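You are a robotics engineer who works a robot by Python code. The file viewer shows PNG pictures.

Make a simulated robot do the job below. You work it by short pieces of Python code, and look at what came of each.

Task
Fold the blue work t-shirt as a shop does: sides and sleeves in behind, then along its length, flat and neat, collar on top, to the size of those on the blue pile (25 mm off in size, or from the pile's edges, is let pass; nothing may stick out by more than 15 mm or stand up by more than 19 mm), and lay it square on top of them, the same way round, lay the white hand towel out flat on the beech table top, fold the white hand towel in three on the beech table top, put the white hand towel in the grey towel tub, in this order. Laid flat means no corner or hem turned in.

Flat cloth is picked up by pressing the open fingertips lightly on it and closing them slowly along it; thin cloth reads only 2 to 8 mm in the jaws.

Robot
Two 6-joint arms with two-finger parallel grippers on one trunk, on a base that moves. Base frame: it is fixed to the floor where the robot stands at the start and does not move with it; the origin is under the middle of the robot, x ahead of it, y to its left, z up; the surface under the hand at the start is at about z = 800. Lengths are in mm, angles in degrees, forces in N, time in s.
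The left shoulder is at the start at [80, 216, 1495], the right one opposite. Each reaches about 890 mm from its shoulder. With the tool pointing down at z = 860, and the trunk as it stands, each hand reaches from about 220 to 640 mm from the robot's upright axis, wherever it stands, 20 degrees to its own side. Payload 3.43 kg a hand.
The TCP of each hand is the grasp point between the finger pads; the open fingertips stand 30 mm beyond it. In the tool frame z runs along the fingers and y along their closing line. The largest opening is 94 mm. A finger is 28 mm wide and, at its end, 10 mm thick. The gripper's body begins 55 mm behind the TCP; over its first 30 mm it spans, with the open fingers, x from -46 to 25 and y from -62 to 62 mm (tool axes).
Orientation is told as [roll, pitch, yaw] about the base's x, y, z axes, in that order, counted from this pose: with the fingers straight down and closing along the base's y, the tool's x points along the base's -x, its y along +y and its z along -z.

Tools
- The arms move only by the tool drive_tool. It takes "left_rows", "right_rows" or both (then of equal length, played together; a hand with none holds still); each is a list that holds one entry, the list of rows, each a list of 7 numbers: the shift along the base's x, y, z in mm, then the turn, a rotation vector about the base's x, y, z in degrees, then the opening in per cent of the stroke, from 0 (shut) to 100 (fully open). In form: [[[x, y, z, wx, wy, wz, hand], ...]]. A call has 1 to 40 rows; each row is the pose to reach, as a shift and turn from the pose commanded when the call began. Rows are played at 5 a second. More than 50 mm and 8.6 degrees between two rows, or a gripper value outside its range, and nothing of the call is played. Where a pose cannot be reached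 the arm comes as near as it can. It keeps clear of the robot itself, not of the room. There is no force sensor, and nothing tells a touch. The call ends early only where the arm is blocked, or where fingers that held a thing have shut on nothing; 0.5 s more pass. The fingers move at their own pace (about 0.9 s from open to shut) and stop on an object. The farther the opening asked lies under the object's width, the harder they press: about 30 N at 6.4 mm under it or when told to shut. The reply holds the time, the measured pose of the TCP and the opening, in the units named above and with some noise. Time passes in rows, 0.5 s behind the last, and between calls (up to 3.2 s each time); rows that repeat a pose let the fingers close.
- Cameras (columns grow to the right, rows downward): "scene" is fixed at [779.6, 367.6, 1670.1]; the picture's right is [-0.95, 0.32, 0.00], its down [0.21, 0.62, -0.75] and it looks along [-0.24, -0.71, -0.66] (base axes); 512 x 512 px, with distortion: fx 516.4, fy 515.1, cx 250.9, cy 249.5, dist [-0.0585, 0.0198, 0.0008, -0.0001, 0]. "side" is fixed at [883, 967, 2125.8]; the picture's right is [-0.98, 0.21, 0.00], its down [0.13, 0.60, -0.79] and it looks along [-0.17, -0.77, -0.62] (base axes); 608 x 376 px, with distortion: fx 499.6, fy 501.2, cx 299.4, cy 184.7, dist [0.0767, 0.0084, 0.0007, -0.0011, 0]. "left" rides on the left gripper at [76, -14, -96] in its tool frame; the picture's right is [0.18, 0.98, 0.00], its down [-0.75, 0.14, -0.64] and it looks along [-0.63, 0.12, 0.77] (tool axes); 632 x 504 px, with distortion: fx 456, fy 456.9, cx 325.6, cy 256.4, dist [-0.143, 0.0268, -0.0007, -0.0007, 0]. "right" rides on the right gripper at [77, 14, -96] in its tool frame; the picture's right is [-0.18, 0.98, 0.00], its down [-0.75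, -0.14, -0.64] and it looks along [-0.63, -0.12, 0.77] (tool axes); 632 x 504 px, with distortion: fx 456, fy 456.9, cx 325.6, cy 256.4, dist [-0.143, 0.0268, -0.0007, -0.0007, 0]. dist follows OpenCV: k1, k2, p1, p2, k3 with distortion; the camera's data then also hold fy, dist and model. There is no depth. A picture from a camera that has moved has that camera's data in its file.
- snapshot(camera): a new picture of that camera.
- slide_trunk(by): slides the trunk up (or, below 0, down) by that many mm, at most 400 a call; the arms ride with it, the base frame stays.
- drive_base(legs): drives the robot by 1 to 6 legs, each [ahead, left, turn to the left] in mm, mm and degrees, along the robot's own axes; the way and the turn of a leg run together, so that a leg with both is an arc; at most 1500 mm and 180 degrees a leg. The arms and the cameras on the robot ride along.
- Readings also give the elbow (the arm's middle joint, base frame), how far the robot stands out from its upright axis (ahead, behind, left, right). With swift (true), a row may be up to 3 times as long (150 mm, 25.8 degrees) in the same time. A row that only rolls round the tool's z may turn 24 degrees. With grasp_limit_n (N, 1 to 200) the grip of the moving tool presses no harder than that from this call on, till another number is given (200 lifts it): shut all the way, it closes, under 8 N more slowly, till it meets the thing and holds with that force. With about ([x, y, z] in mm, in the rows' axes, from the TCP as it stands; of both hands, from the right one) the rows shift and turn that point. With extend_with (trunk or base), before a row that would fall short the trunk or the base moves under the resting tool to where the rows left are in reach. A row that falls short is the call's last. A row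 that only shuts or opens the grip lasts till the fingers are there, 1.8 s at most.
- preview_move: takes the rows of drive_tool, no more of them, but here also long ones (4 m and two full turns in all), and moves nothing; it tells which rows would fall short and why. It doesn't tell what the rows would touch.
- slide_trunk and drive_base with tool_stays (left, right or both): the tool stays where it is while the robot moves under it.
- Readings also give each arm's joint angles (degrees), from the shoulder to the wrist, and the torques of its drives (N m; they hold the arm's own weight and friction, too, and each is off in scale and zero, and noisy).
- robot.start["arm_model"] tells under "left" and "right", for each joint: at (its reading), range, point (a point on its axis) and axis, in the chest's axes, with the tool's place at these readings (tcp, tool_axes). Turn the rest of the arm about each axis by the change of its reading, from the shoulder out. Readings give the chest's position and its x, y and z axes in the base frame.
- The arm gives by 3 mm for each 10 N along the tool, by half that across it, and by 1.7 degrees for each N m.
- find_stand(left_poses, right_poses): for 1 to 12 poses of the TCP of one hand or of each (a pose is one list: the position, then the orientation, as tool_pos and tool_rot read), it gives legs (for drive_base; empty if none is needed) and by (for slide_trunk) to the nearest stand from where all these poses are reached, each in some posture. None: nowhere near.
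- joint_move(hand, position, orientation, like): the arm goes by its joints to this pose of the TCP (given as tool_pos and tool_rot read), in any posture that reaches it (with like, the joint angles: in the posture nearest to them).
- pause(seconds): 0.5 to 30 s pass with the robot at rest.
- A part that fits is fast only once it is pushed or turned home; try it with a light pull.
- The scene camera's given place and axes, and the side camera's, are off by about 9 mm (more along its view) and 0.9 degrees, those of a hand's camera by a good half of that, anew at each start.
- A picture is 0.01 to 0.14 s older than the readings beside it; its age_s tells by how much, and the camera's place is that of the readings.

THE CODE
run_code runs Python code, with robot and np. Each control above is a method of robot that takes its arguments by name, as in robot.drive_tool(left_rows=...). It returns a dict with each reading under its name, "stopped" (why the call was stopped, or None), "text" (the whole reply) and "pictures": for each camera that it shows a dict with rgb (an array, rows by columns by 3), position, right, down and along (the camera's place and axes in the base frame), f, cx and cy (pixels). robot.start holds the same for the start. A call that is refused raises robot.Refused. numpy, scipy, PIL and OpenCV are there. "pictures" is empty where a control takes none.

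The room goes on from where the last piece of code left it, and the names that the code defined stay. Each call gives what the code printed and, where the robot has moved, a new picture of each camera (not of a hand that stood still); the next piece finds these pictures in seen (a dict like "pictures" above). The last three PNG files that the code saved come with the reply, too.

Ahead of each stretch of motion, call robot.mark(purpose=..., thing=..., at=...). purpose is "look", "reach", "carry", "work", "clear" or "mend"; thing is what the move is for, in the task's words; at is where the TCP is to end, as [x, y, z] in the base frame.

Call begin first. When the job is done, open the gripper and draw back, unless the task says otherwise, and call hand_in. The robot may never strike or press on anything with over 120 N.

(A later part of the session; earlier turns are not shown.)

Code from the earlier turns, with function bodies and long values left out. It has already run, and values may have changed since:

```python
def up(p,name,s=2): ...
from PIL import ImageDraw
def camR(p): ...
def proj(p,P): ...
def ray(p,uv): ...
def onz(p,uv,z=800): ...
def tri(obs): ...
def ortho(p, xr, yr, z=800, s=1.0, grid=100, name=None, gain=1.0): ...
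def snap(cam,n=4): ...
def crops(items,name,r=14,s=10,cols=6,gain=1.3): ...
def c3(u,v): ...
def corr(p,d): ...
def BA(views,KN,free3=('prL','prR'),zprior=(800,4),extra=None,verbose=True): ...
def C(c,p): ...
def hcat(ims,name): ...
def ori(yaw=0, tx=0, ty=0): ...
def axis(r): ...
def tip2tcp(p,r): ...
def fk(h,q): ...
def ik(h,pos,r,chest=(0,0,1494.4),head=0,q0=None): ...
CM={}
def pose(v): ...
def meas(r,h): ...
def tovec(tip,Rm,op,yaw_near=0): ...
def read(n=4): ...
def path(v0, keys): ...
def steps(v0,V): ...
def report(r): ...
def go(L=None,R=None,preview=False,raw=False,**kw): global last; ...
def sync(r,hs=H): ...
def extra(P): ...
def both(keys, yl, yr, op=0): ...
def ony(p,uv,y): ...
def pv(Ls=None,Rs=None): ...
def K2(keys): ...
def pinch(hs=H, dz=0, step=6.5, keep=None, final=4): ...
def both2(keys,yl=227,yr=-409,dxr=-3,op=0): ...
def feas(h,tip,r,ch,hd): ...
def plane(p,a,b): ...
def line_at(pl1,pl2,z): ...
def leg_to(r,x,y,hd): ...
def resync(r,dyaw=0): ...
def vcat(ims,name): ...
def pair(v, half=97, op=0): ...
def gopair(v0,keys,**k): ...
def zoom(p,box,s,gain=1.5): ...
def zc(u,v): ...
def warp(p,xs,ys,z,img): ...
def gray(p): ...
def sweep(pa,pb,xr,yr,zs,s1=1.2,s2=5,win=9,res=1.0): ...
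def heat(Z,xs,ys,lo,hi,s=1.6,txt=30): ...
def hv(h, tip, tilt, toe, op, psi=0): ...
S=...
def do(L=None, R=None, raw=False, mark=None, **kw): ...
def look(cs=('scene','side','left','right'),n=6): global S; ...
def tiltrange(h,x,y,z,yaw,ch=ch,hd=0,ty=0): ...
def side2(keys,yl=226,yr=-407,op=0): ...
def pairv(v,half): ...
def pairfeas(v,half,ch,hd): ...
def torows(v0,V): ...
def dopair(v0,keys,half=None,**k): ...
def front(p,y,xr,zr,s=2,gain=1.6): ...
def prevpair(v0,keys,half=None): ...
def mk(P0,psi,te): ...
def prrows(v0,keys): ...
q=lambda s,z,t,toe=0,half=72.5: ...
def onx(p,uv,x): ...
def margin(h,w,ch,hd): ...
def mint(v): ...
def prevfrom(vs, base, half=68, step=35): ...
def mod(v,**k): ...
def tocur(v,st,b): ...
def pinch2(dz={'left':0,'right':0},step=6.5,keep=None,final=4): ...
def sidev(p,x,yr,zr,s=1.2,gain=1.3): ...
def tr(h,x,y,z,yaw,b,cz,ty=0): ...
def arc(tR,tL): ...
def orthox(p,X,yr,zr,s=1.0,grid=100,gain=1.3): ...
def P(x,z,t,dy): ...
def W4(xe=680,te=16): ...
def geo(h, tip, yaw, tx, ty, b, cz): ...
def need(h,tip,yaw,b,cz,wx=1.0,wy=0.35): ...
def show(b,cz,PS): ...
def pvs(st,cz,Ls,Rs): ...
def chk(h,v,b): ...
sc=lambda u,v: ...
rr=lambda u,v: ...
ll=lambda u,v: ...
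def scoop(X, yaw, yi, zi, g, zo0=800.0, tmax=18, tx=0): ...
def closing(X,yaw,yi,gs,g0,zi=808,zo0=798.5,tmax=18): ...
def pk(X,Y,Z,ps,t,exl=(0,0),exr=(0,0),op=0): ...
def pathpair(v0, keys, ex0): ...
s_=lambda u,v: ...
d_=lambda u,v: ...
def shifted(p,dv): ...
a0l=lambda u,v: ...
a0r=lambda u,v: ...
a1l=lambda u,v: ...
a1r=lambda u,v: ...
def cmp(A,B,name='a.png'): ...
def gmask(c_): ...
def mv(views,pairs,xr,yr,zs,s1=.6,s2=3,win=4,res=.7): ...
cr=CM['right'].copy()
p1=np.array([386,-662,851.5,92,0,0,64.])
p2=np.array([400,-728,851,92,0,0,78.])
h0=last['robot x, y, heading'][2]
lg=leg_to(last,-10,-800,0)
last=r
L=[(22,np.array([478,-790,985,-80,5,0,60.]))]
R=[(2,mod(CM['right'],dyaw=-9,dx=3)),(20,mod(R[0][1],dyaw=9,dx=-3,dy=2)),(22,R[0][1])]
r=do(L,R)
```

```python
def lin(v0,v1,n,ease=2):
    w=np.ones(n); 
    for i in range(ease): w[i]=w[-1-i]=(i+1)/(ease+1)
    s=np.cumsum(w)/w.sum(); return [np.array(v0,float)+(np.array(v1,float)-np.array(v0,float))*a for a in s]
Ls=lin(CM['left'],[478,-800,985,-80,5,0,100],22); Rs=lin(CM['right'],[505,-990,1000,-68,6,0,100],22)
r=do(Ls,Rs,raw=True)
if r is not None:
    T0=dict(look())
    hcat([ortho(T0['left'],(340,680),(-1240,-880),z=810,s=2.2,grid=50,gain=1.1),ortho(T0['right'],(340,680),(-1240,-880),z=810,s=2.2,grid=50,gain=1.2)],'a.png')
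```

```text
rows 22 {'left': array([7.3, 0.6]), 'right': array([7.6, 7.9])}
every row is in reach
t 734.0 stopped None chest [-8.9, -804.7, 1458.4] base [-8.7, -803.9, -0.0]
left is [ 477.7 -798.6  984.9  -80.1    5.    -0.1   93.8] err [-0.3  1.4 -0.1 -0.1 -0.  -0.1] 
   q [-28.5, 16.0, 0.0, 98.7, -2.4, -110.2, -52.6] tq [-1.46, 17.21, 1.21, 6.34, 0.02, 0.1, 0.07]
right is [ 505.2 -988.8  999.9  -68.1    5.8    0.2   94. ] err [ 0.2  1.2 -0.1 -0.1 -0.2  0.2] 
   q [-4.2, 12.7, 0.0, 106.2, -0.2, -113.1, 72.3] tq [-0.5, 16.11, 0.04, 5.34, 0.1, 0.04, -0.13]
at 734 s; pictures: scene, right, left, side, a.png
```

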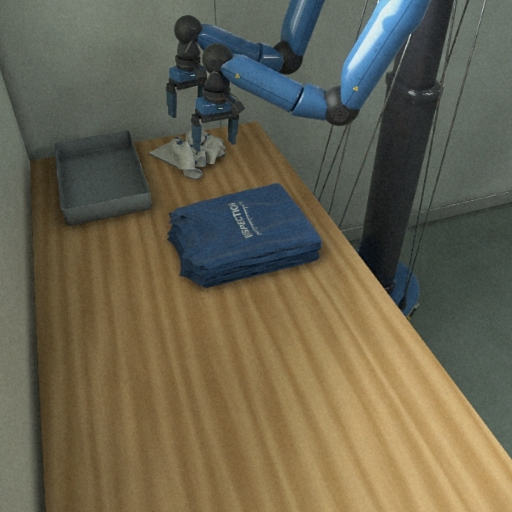

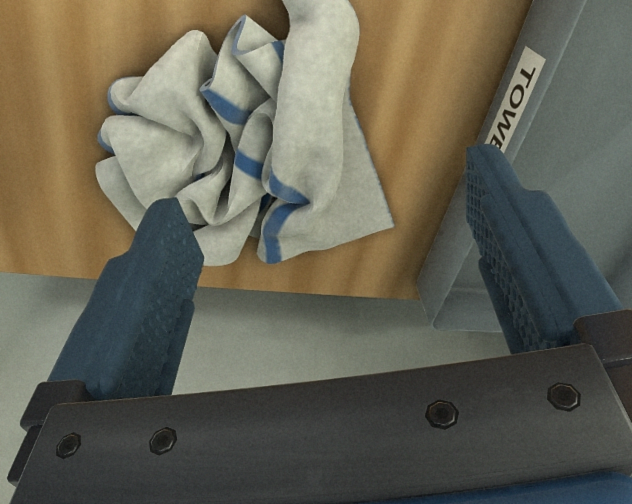

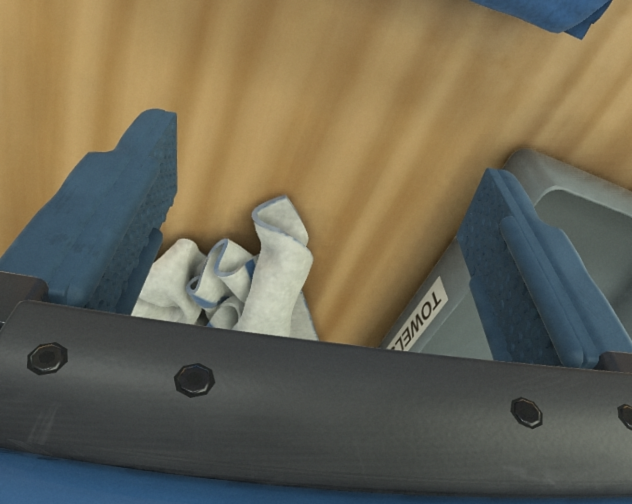

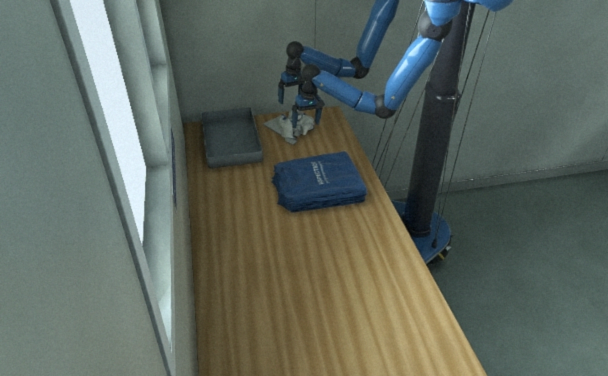

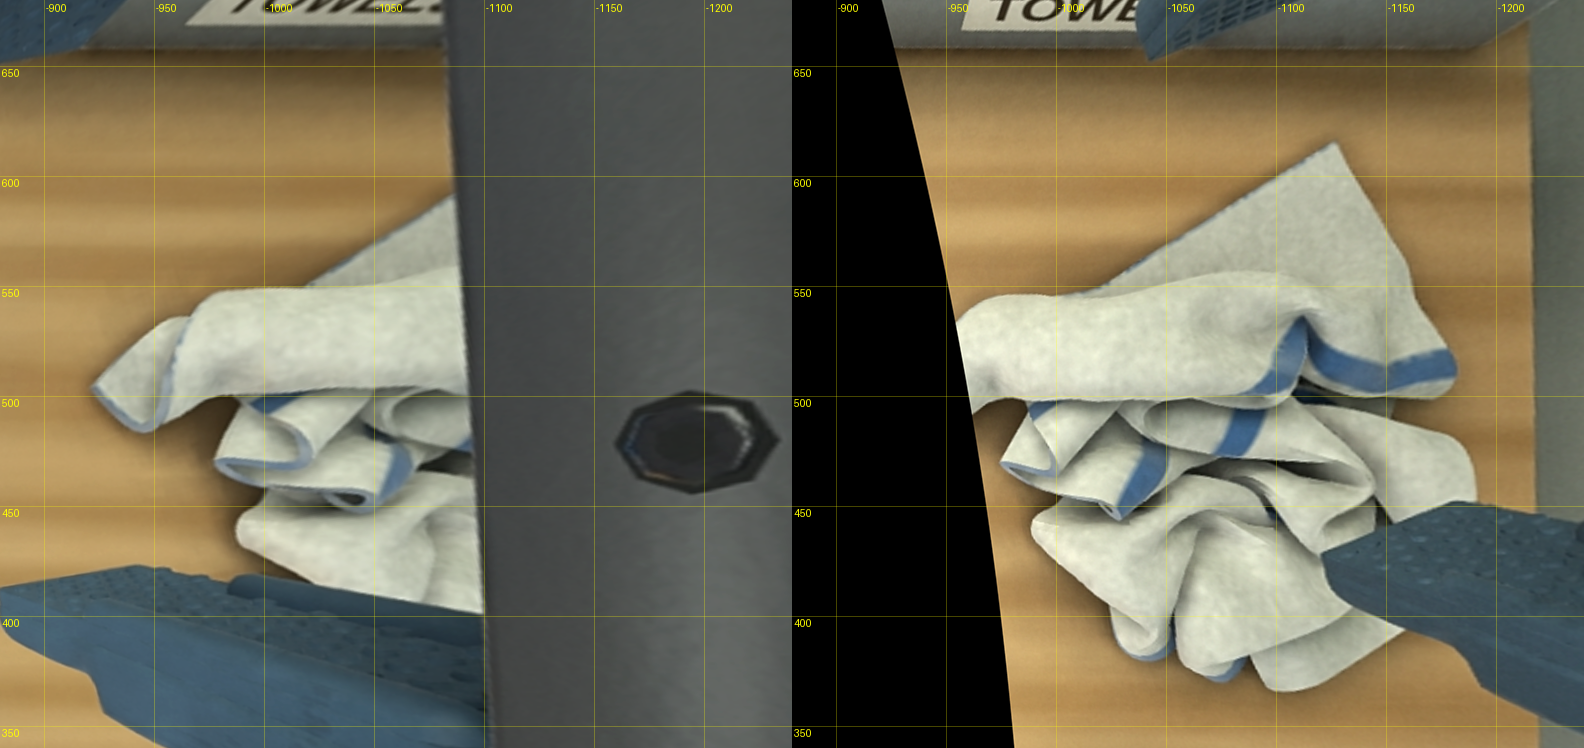

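```python
hcat([zoom(T0['left'],(170,180,340,345),6,1.1)],'a.png')
hcat([zoom(T0['right'],(85,0,410,275),4,1.2)],'b.png')
print(tri([(T0['left'],(286,195)),(S['scene'],(140+680/12,115+772/12))]))
print(onz(T0['right'],(394.5,226.5),803))
```

```text
(array([ 506. , -926.3,  801.3]), [array([-0.5, -0.7]), array([-0.2, -0.1])])
[[  619.4 -1131.7   803. ]]
at 734 s; pictures: a.png, b.png
```

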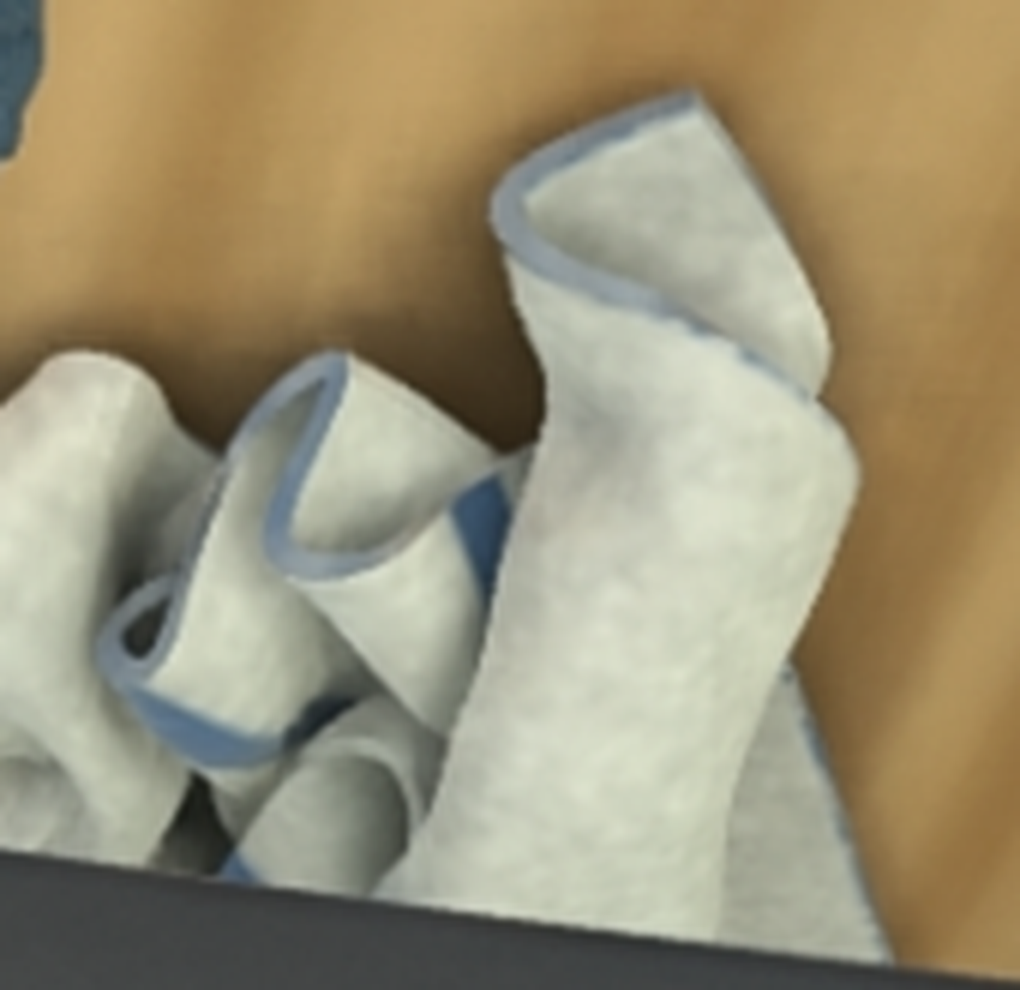

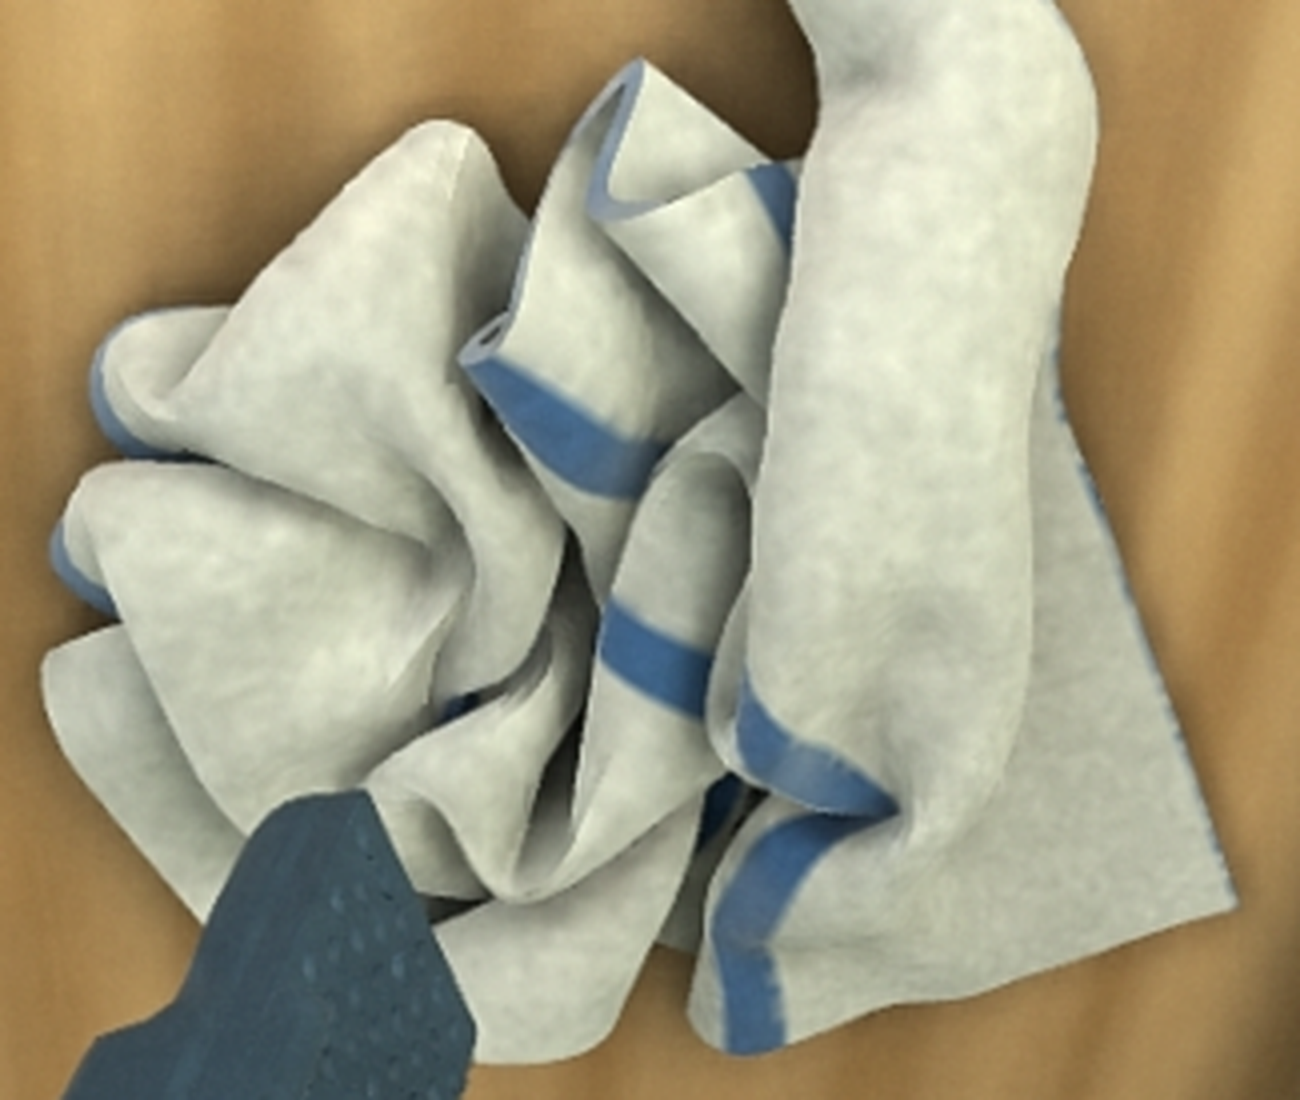

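```python
def mk(c_): return gmask(c_)
zz=np.arange(798,880,1.0)
xs,ys,V=mv([(T0['left'],mk('left')),(T0['right'],mk('right'))],[(0,1)],(440,580),(-1090,-930),zz,s1=.7,s2=4,win=4,res=.6)
Z=zz[V.argmax(0)]; Z[V.max(0)<0.3]=np.nan; heat(Z,xs,ys,800,870,s=3,txt=16).save('a.png')
# arch edge: left camera against the scene camera
L_=lambda u,v:(T0['left'],(170+u/6,180+v/6))
for u,v in [(500,205),(560,268),(640,305),(740,350),(812,398),(828,350)]:
    print((u,v),[onz(*L_(u,v),z)[0].round().astype(int).tolist() for z in (803,815,830,845)])
Sc=lambda u,v:(S['scene'],(140+u/12,115+v/12))
for u,v in [(748,700),(700,665),(640,650),(560,655),(520,655),(520,700)]:
    print('scene',(u,v),[onz(*Sc(u,v),z)[0].round().astype(int).tolist() for z in (803,815,830,845)])
```

```text
(500, 205) [[486, -952, 803], [485, -943, 815], [482, -932, 830], [480, -921, 845]]
(560, 268) [[497, -960, 803], [495, -951, 815], [492, -939, 830], [489, -928, 845]]
(640, 305) [[510, -963, 803], [507, -954, 815], [504, -942, 830], [500, -931, 845]]
(740, 350) [[526, -967, 803], [522, -957, 815], [518, -945, 830], [514, -934, 845]]
(812, 398) [[539, -972, 803], [535, -963, 815], [530, -951, 830], [525, -939, 845]]
(828, 350) [[538, -963, 803], [534, -954, 815], [529, -942, 830], [524, -931, 845]]
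scene (748, 700) [[481, -950, 803], [485, -931, 815], [490, -909, 830], [495, -886, 845]]
scene (700, 665) [[488, -970, 803], [492, -952, 815], [497, -929, 830], [502, -906, 845]]
scene (640, 650) [[501, -983, 803], [505, -964, 815], [510, -941, 830], [515, -917, 845]]
scene (560, 655) [[522, -987, 803], [525, -969, 815], [530, -945, 830], [534, -922, 845]]
scene (520, 655) [[532, -991, 803], [535, -972, 815], [540, -949, 830], [544, -925, 845]]
scene (520, 700) [[537, -970, 803], [540, -951, 815], [544, -928, 830], [549, -905, 845]]
at 734 s; pictures: a.png
```

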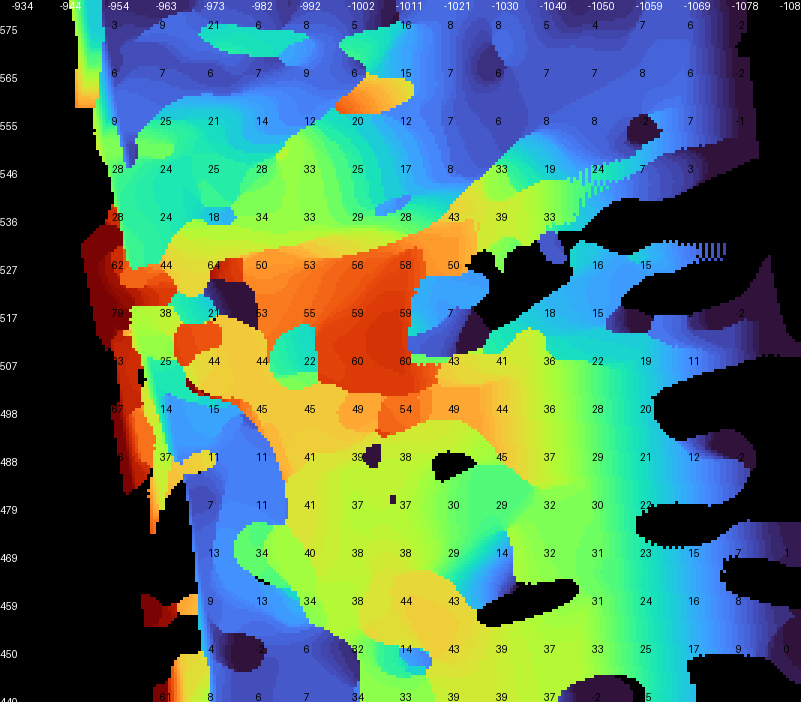

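```python
vl=np.array([508,-906,850,-176,0,-12,32.]); vr=np.array([598,-1122,858,-82,3,0,38.])
L=[(9,np.array([500,-865,930,-135,2,-6,60.])),(18,vl)]
R=[(9,np.array([570,-1075,945,-76,4,0,60.])),(18,vr)]
r=do(L,R)
if r is not None:
    T1=dict(look())
    hcat([ortho(T1['left'],(440,600),(-1020,-870),z=803,s=4,grid=20,gain=1.1),ortho(T1['right'],(520,680),(-1230,-1060),z=803,s=4,grid=20,gain=1.2)],'a.png')
```

```text
rows 18 {'left': array([13.2,  8.2]), 'right': array([18. ,  1.2])}
every row is in reach
t 738.4 stopped None chest [-8.9, -804.8, 1458.4] base [-8.6, -803.9, -0.0]
left is [ 507.9 -904.6  849.8 -175.9   -0.1  -11.8   32. ] err [-0.1  1.4 -0.2  0.1 -0.1  0.2] 
   q [-31.5, 27.8, 0.0, 55.3, 10.4, -77.0, -146.3] tq [-1.68, 19.88, 1.07, 6.8, 0.24, 0.03, 0.15]
right is [  598.4 -1120.6   858.    -82.2     3.      0.1    37.1] err [ 0.4  1.4  0.  -0.2  0.   0.1] 
   q [11.1, 29.9, 0.0, 54.2, 0.7, -81.1, 71.0] tq [-0.75, 22.37, 0.45, 5.39, 0.07, -0.02, -0.06]
at 738 s; pictures: scene, right, left, side, a.png
```

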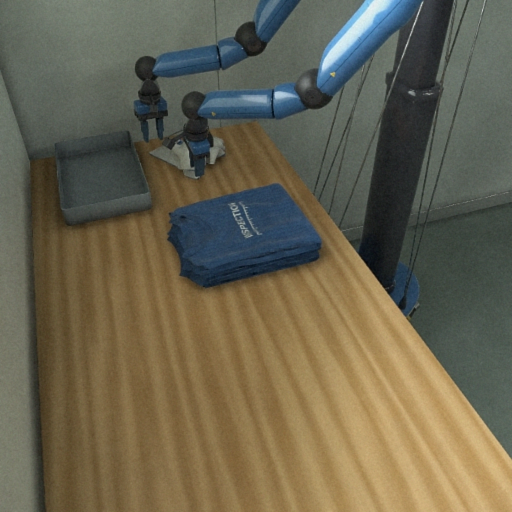

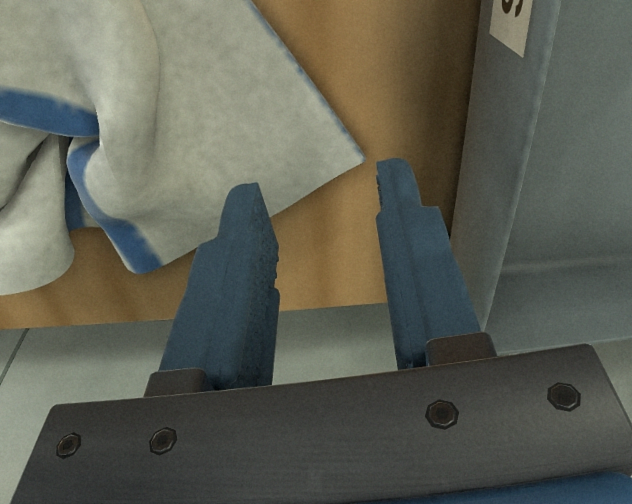

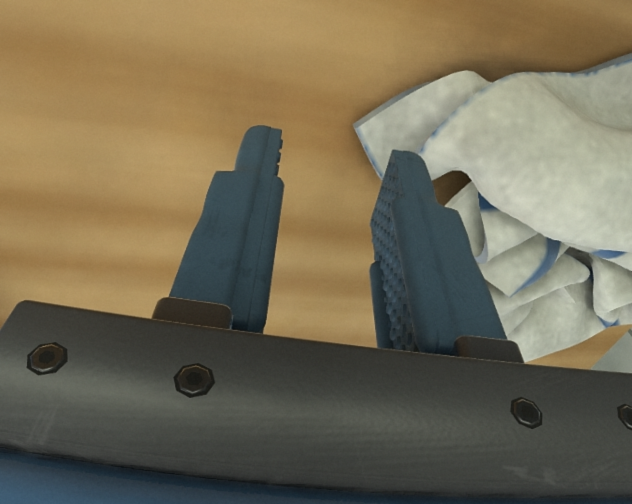

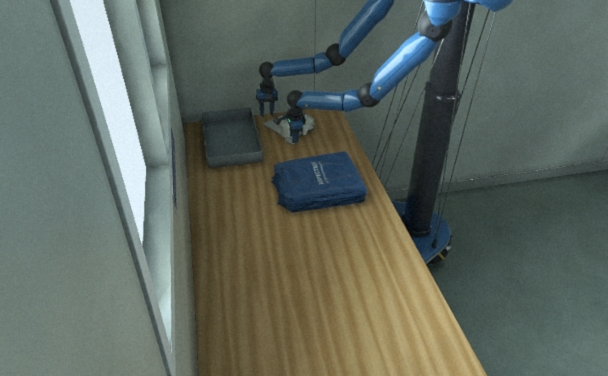

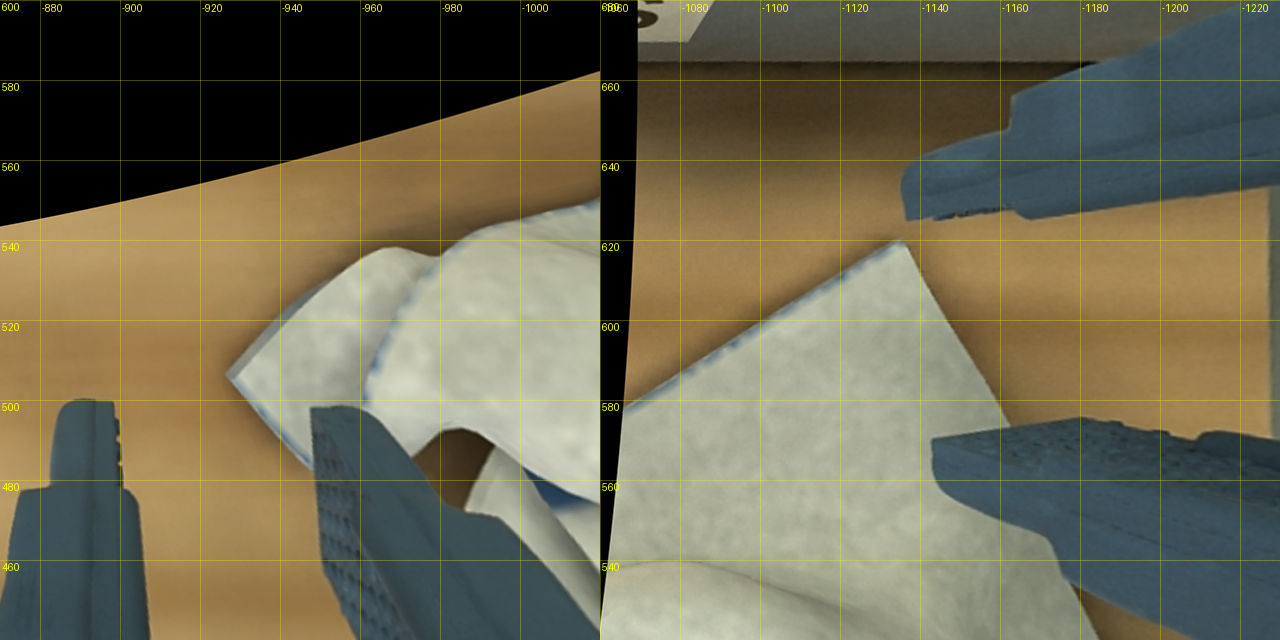

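```python
r=robot.slide_trunk(by=-78,tool_stays='both'); r=robot.pause(seconds=0.5); last=r; resync(r,0)
L=[(4,np.array([507,-915,809,-178,0,-12,32.])),(8,np.array([508,-939,809,-180,0,-3,32.])),(11,np.array([508,-939,802,-180,0,0,32.]))]
R=[(6,np.array([605,-1132,830,-102,1,0,38.])),(11,np.array([605,-1132,802,-104,0,0,38.]))]
r=do(L,R)
if r is not None: T2=dict(look(('left','right')))
```

```text
{'left': array([ 508.2, -904.5,  850.3, -175.8,   -0. ,  -11.8,   32. ]), 'right': array([  598.5, -1120.6,   858.3,   -82.2,     3. ,     0.1,    38. ])}
rows 11 {'left': array([14.6,  3.1]), 'right': array([7.4, 4.7])}
every row is in reach
t 743.3 stopped None chest [-10.3, -804.2, 1381.6] base [-8.7, -803.8, -0.0]
left is [ 508.  -939.5  803.8 -180.2   -0.1   -0.3   31.8] err [ 0.  -0.5  1.8 -0.2 -0.1 -0.3] 
   q [-38.6, 37.8, 0.0, 44.5, 0.3, -82.2, -141.7] tq [-1.73, 20.5, 1.1, 5.79, 0.06, 0.1, 0.09]
right is [  604.8 -1132.1   804.1  -104.     -0.1    -0.2    37.1] err [-0.2 -0.1  2.1 -0.  -0.1 -0.2] 
   q [11.8, 34.0, 0.0, 51.2, -0.1, -85.4, 92.2] tq [-1.19, 22.04, 0.42, 4.66, 0.01, 0.16, -0.12]
at 743 s; pictures: scene, right, left, side
```

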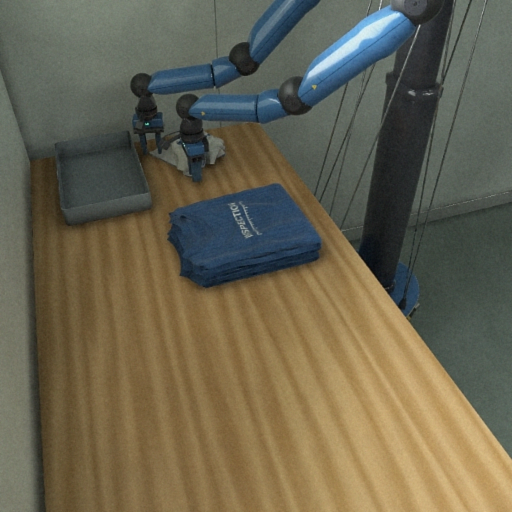

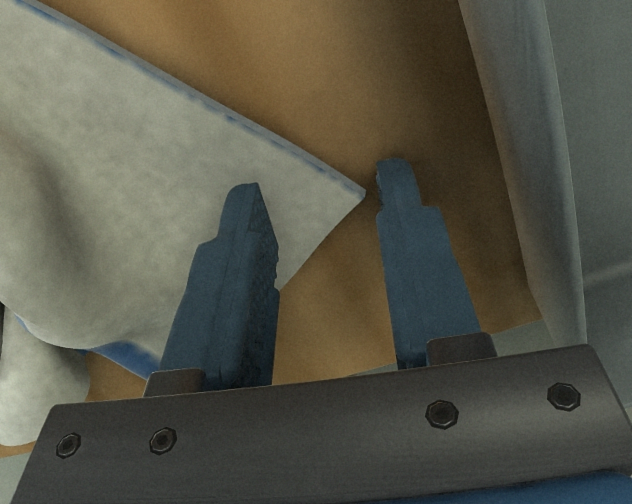

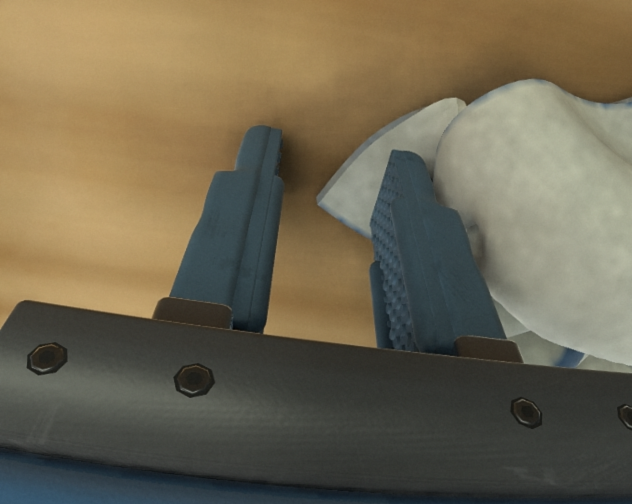

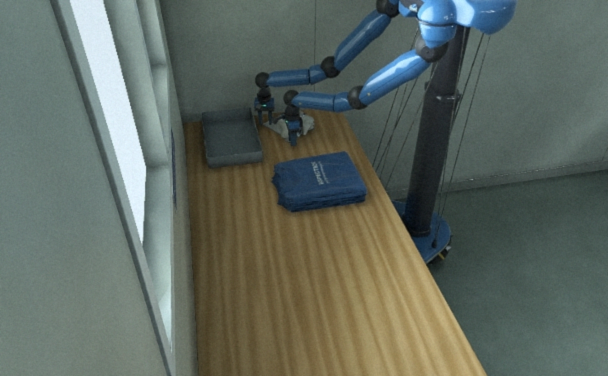

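```python
cl=CM['left'].copy()
L=[(4,mod(cl,dy=18,z=802.6)),(6,mod(cl,dy=17,z=809,ty=-4)),(9,mod(cl,dy=4,z=808,ty=-6,op=35)),(11,mod(cl,dy=4,z=800.8,ty=-6,op=35))]
ur=np.array([np.cos(np.radians(166)),np.sin(np.radians(166))])   # inward at the right corner
R=[(4,mod(CM['right'],z=800.8,tx=6*ur[0],ty=6*ur[1]))]
print(pv([L[-1][1]],[R[-1][1],mod(R[-1][1],dx=15*ur[0],dy=15*ur[1],tx=14*ur[0],ty=14*ur[1])]))
```

```text
Traceback (most recent call last):
  File "code248", line 5, in <module>
    print(pv([L[-1][1]],[R[-1][1],mod(R[-1][1],dx=15*ur[0],dy=15*ur[1],tx=14*ur[0],ty=14*ur[1])]))
          ~~^^^^^^^^^^^^^^^^^^^^^^^^^^^^^^^^^^^^^^^^^^^^^^^^^^^^^^^^^^^^^^^^^^^^^^^^^^^^^^^^^^^^^
  File "code19", line 6, in pv
    return robot.preview_move(**a)['text']
           ~~~~~~~~~~~~~~~~~~^^^^^
Refused: give rows for one hand, or as many for the one as for the other
at 743 s; pictures: none, as the robot has not moved
```

```python
R=[(4,mod(CM['right'],z=801,dx=-1,tx=5*ur[0],ty=5*ur[1])),(11,mod(CM['right'],z=801,dx=-1,tx=5*ur[0],ty=5*ur[1]))]
r=do(L,R)
```

```text
rows 11 {'left': array([6.2, 2.3]), 'right': array([0.7, 1.7])}
every row is in reach
t 745.7 stopped None chest [-10.0, -804.3, 1381.6] base [-8.6, -803.9, 0.1]
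left is [ 507.6 -935.1  803.2 -180.2   -0.    -6.2   35. ] err [-0.4 -0.1  2.4 -0.2 -0.  -0.2] 
   q [-36.3, 33.2, 0.0, 52.3, 5.1, -81.9, -144.5] tq [-1.98, 19.69, 1.15, 5.22, 0.04, 0.4, 0.12]
right is [  604.2 -1131.9   802.9  -103.9    -4.8     1.     37.1] err [ 0.2  0.1  1.9  0.1  0.  -0.2] 
   q [11.9, 39.3, 0.0, 41.4, -0.1, -85.6, 92.2] tq [-0.88, 22.39, 0.38, 3.52, 0.18, -0.39, -0.04]
at 746 s; pictures: scene, right, left, side
```

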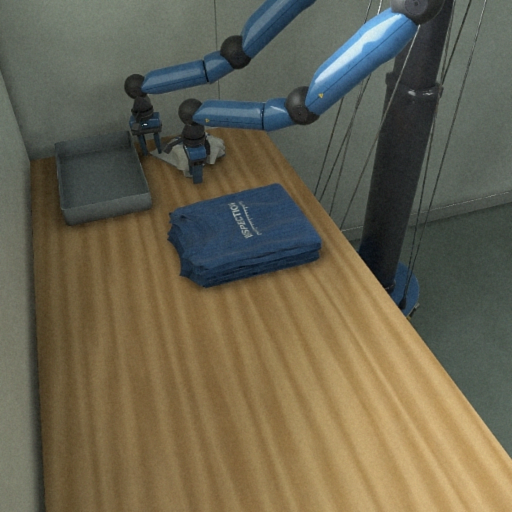

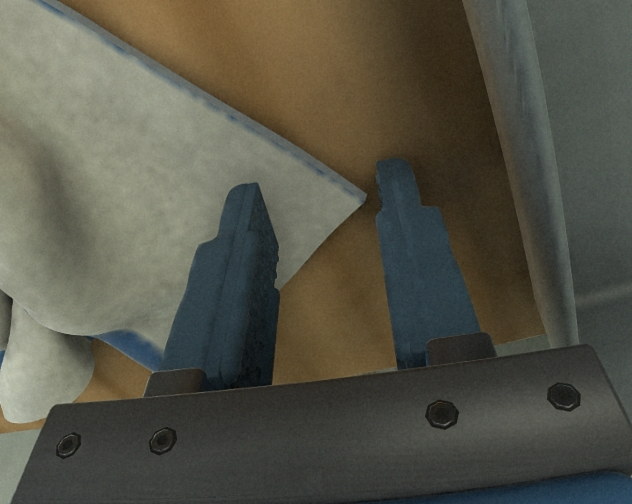

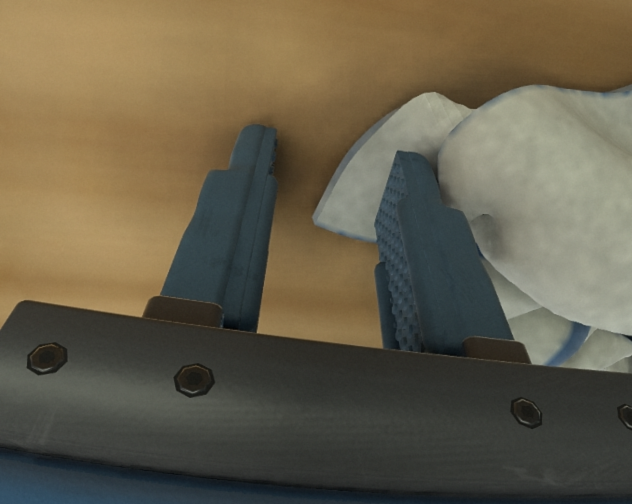

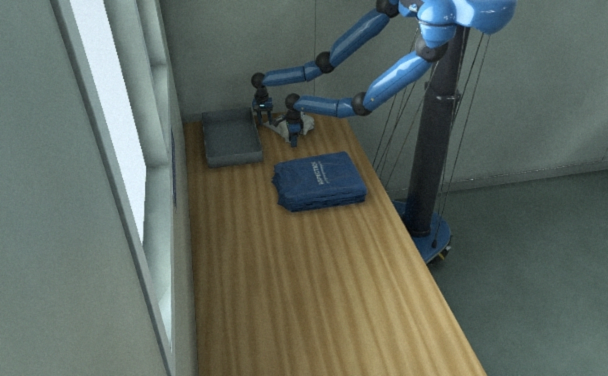

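```python
look(('left','right'))
print(onz(S['left'],[(314,222),(345,155),(385,115),(428,93),(376,242)],804).round(1))
print(onz(S['right'],[(366,200)],804).round(1))
I=ortho(S['left'],(460,560),(-990,-890),z=804,s=7,grid=10,gain=1.2)
dr=ImageDraw.Draw(I); c=CM['left']
for y0,y1 in ((c[1]+16.5,c[1]+26.5),(c[1]-16.5,c[1]-26.5)):
    dr.rectangle([min((-890-y0)*7,(-890-y1)*7),(560-c[0]-14)*7,max((-890-y0)*7,(-890-y1)*7),(560-c[0]+14)*7],outline='red')
I.save('a.png')
```

```text
[[ 491.2 -934.3  804. ]
 [ 517.  -939.4  804. ]
 [ 531.2 -948.2  804. ]
 [ 539.6 -958.8  804. ]
 [ 484.8 -957.5  804. ]]
[[  618.9 -1136.5   804. ]]
at 746 s; pictures: a.png
```

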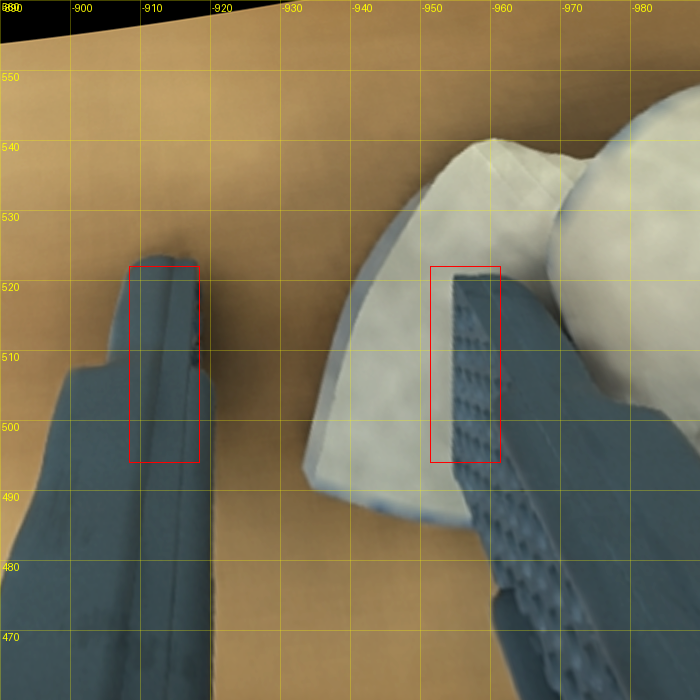

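```python
pinch2({'left':0.6,'right':0.5},step=5.5,keep={'left':(0,-0.85),'right':tuple(0.85*ur)},final=6)
look(('left','right'))
```

```text
t 748.2 stopped None chest [-10.1, -804.1, 1381.5] base [-8.6, -803.8, 0.1]
left is [ 508.1 -946.7  803.4 -180.1   -0.2   -6.2    3.6] err [ 0.1  0.6  2.  -0.1 -0.2 -0.2] 
   q [-37.2, 35.2, 0.0, 48.9, 5.2, -80.5, -143.6] tq [-2.45, 20.15, 0.98, 4.96, 0.33, 0.17, 0.1]
right is [  590.8 -1128.2   803.6  -104.     -4.7     1.      3.2] err [ 0.   0.5  2.1 -0.   0.1 -0.2] 
   q [11.8, 35.2, 0.0, 48.8, 0.0, -88.9, 92.3] tq [-0.36, 21.16, 0.13, 3.41, 0.05, -0.25, -0.17]
at 748 s; pictures: scene, right, left, side
```

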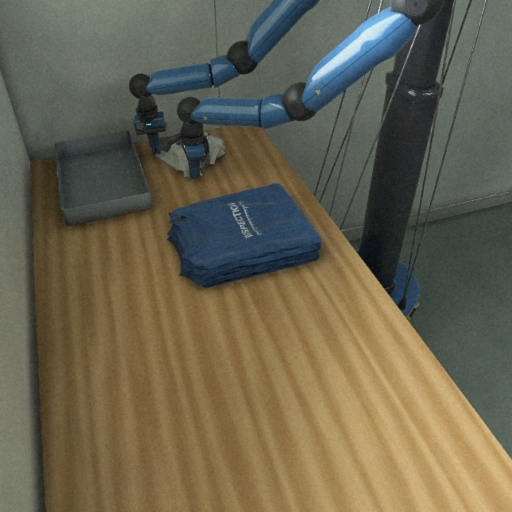

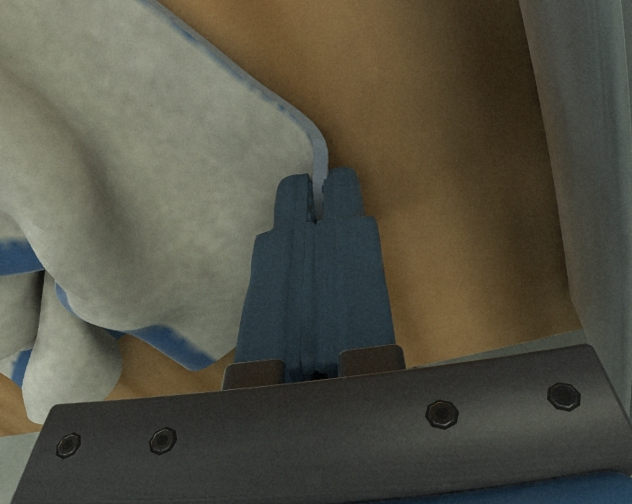

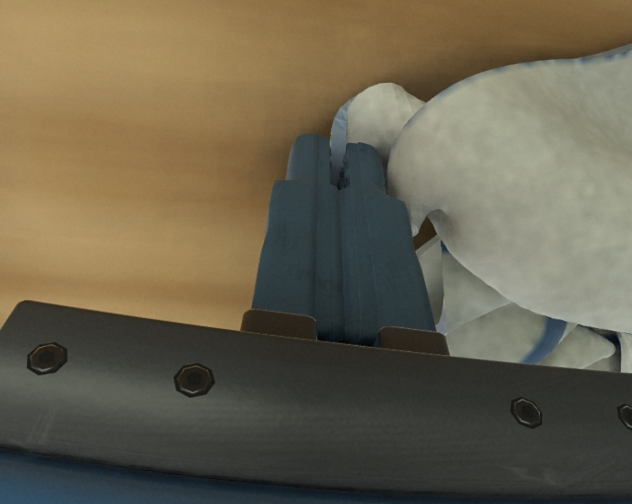

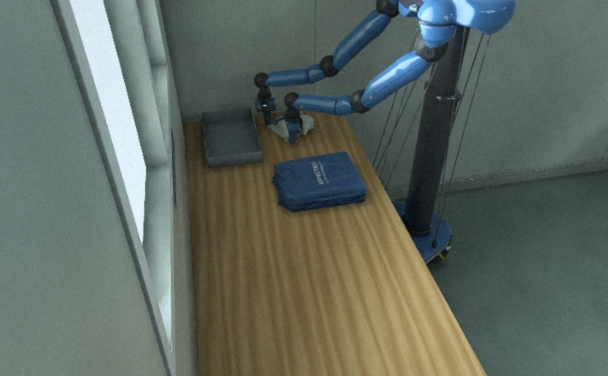

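```python
L=[(4,np.array([508,-930,850,-172,0,-5,0.])),(15,np.array([505,-850,1030,-118,22,0,0.]))]
R=[(4,np.array([580,-1124,850,-103,0,1,0.])),(15,np.array([520,-1095,1030,-98,22,0,0.]))]
r=do(L,R,mark=('carry','white hand towel (lift it by two corners)',[520,-1095,1360]))
if r is not None:
    look(); hcat([zoom(S['scene'],(130,30,280,200),6,1.4)],'a.png')
```

```text
rows 15 {'left': array([23.7,  7.3]), 'right': array([23.6,  2.8])}
every row is in reach
t 752.2 stopped None chest [-8.9, -804.8, 1381.5] base [-8.6, -803.9, -0.0]
left is [ 504.5 -850.2 1030.  -118.4   22.2   -0.4    3.4] err [-0.5 -0.2  0.  -0.4  0.2 -0.4] 
   q [-37.0, 22.5, 0.0, 110.0, -14.1, -113.6, -89.2] tq [-1.84, 17.53, 1.05, 6.27, -0.24, 0.24, 0.09]
right is [  520.2 -1094.8  1027.9   -97.7    22.2    -0.2     3.1] err [ 0.2  0.2 -2.1  0.3  0.2 -0.2] 
   q [11.6, 14.0, 0.0, 122.9, 4.6, -115.0, 89.0] tq [-0.58, 16.4, 0.43, 4.64, 0.12, 0.44, -0.09]
at 753 s; pictures: scene, right, left, side, a.png
```

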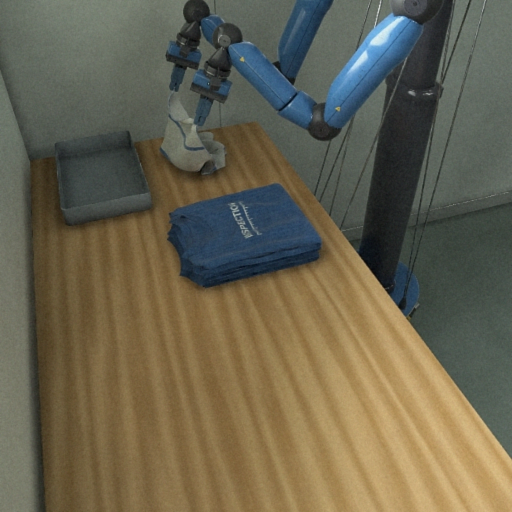

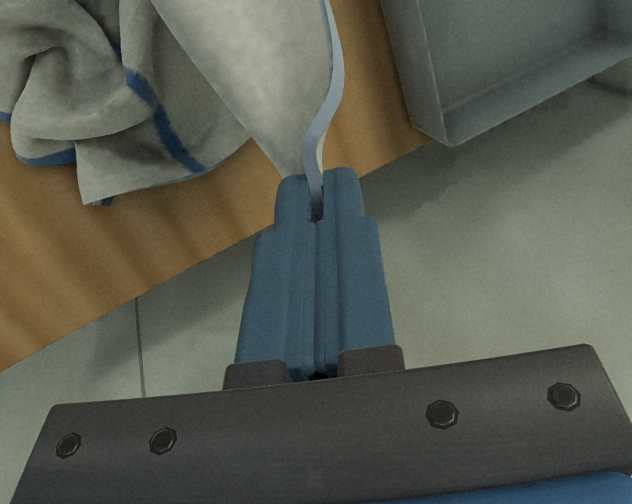

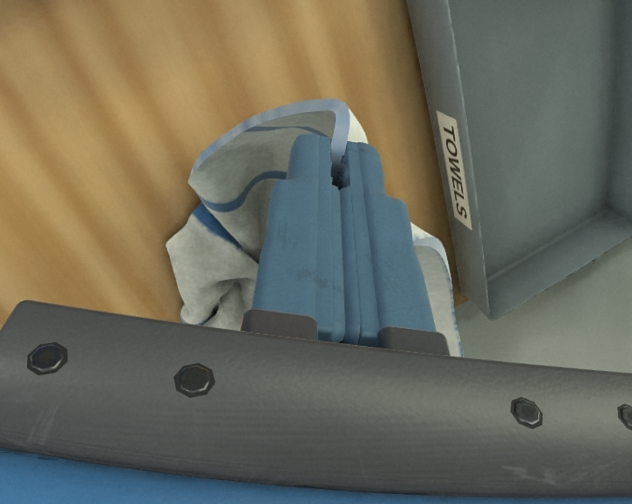

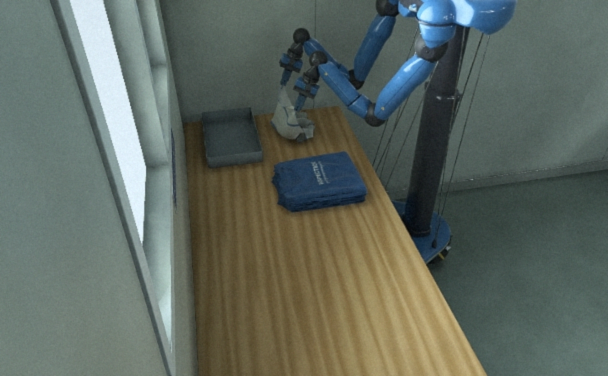

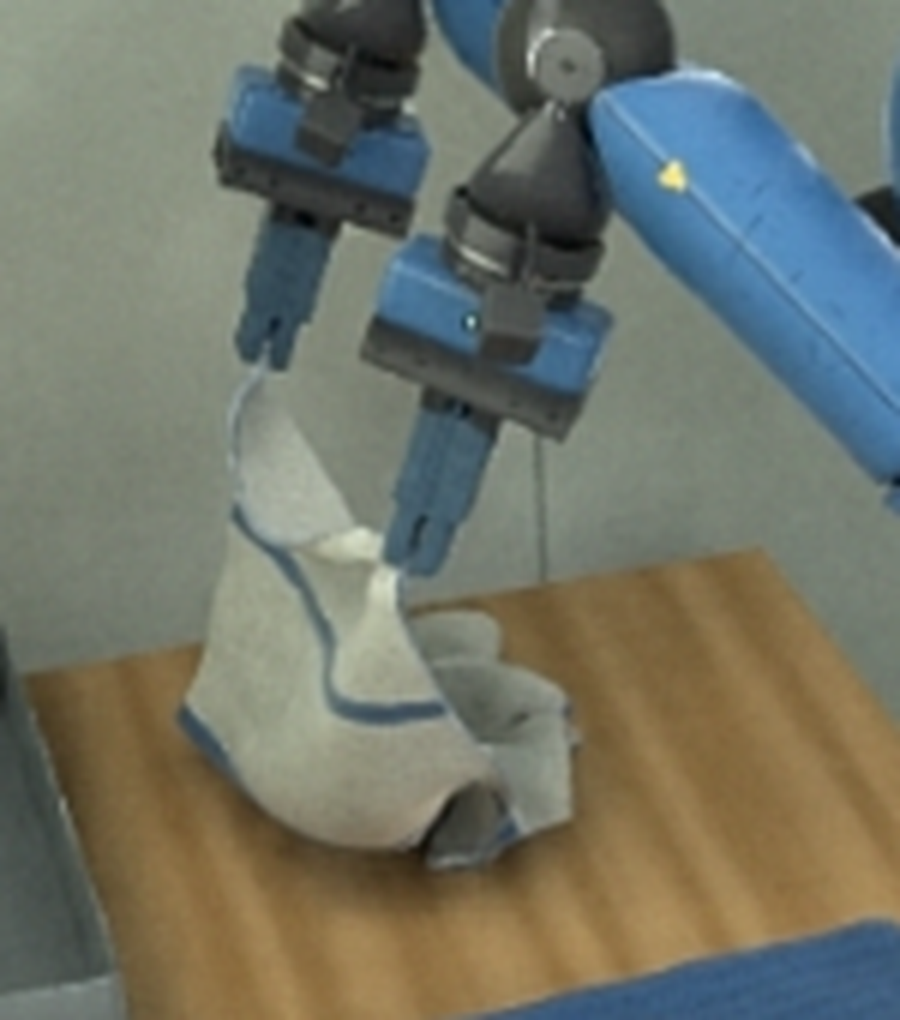

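```python
r=robot.slide_trunk(by=110); last=r; resync(r,0)
L=[(6,np.array([535,-835,1280,-95,48,0,0.])),(13,np.array([560,-815,1440,-80,68,0,0.]))]
R=[(6,np.array([540,-1098,1280,-98,48,0,0.])),(13,np.array([560,-1095,1440,-100,68,0,0.]))]
r=do(L,R)
if r is not None:
    robot.pause(seconds=1); look(); hcat([zoom(S['scene'],(100,0,280,200),5,1.4),zoom(S['side'],(220,0,340,160),6,1.4)],'a.png')
```

```text
{'left': array([ 504.2, -850.9, 1138.8, -118.3,   22.1,   -0.3,    0. ]), 'right': array([  520.7, -1094.8,  1137.1,   -97.7,    22.2,    -0.1,     0. ])}
rows 13 {'left': array([29.6,  7.8]), 'right': array([29.5,  5.7])}
every row is in reach
t 757.9 stopped None chest [-8.9, -805.0, 1490.7] base [-8.7, -803.8, -0.0]
left is [ 560.4 -815.6 1440.5  -79.8   67.8    0.2    3.4] err [ 0.4 -0.6  0.5  0.2 -0.2  0.2] 
   q [-39.9, 37.7, 0.0, 130.1, -37.7, -102.7, -72.0] tq [-0.92, 19.27, 1.05, 3.8, -0.59, 0.88, 0.04]
right is [  560.1 -1095.4  1440.6   -99.8    67.9     0.4     3.1] err [ 0.1 -0.4  0.6  0.2 -0.1  0.4] 
   q [15.8, 34.5, 0.0, 143.9, 15.9, -110.5, 99.7] tq [-0.21, 18.37, 0.34, 1.68, -0.6, 0.94, -0.05]
at 761 s; pictures: scene, right, left, side, a.png
```

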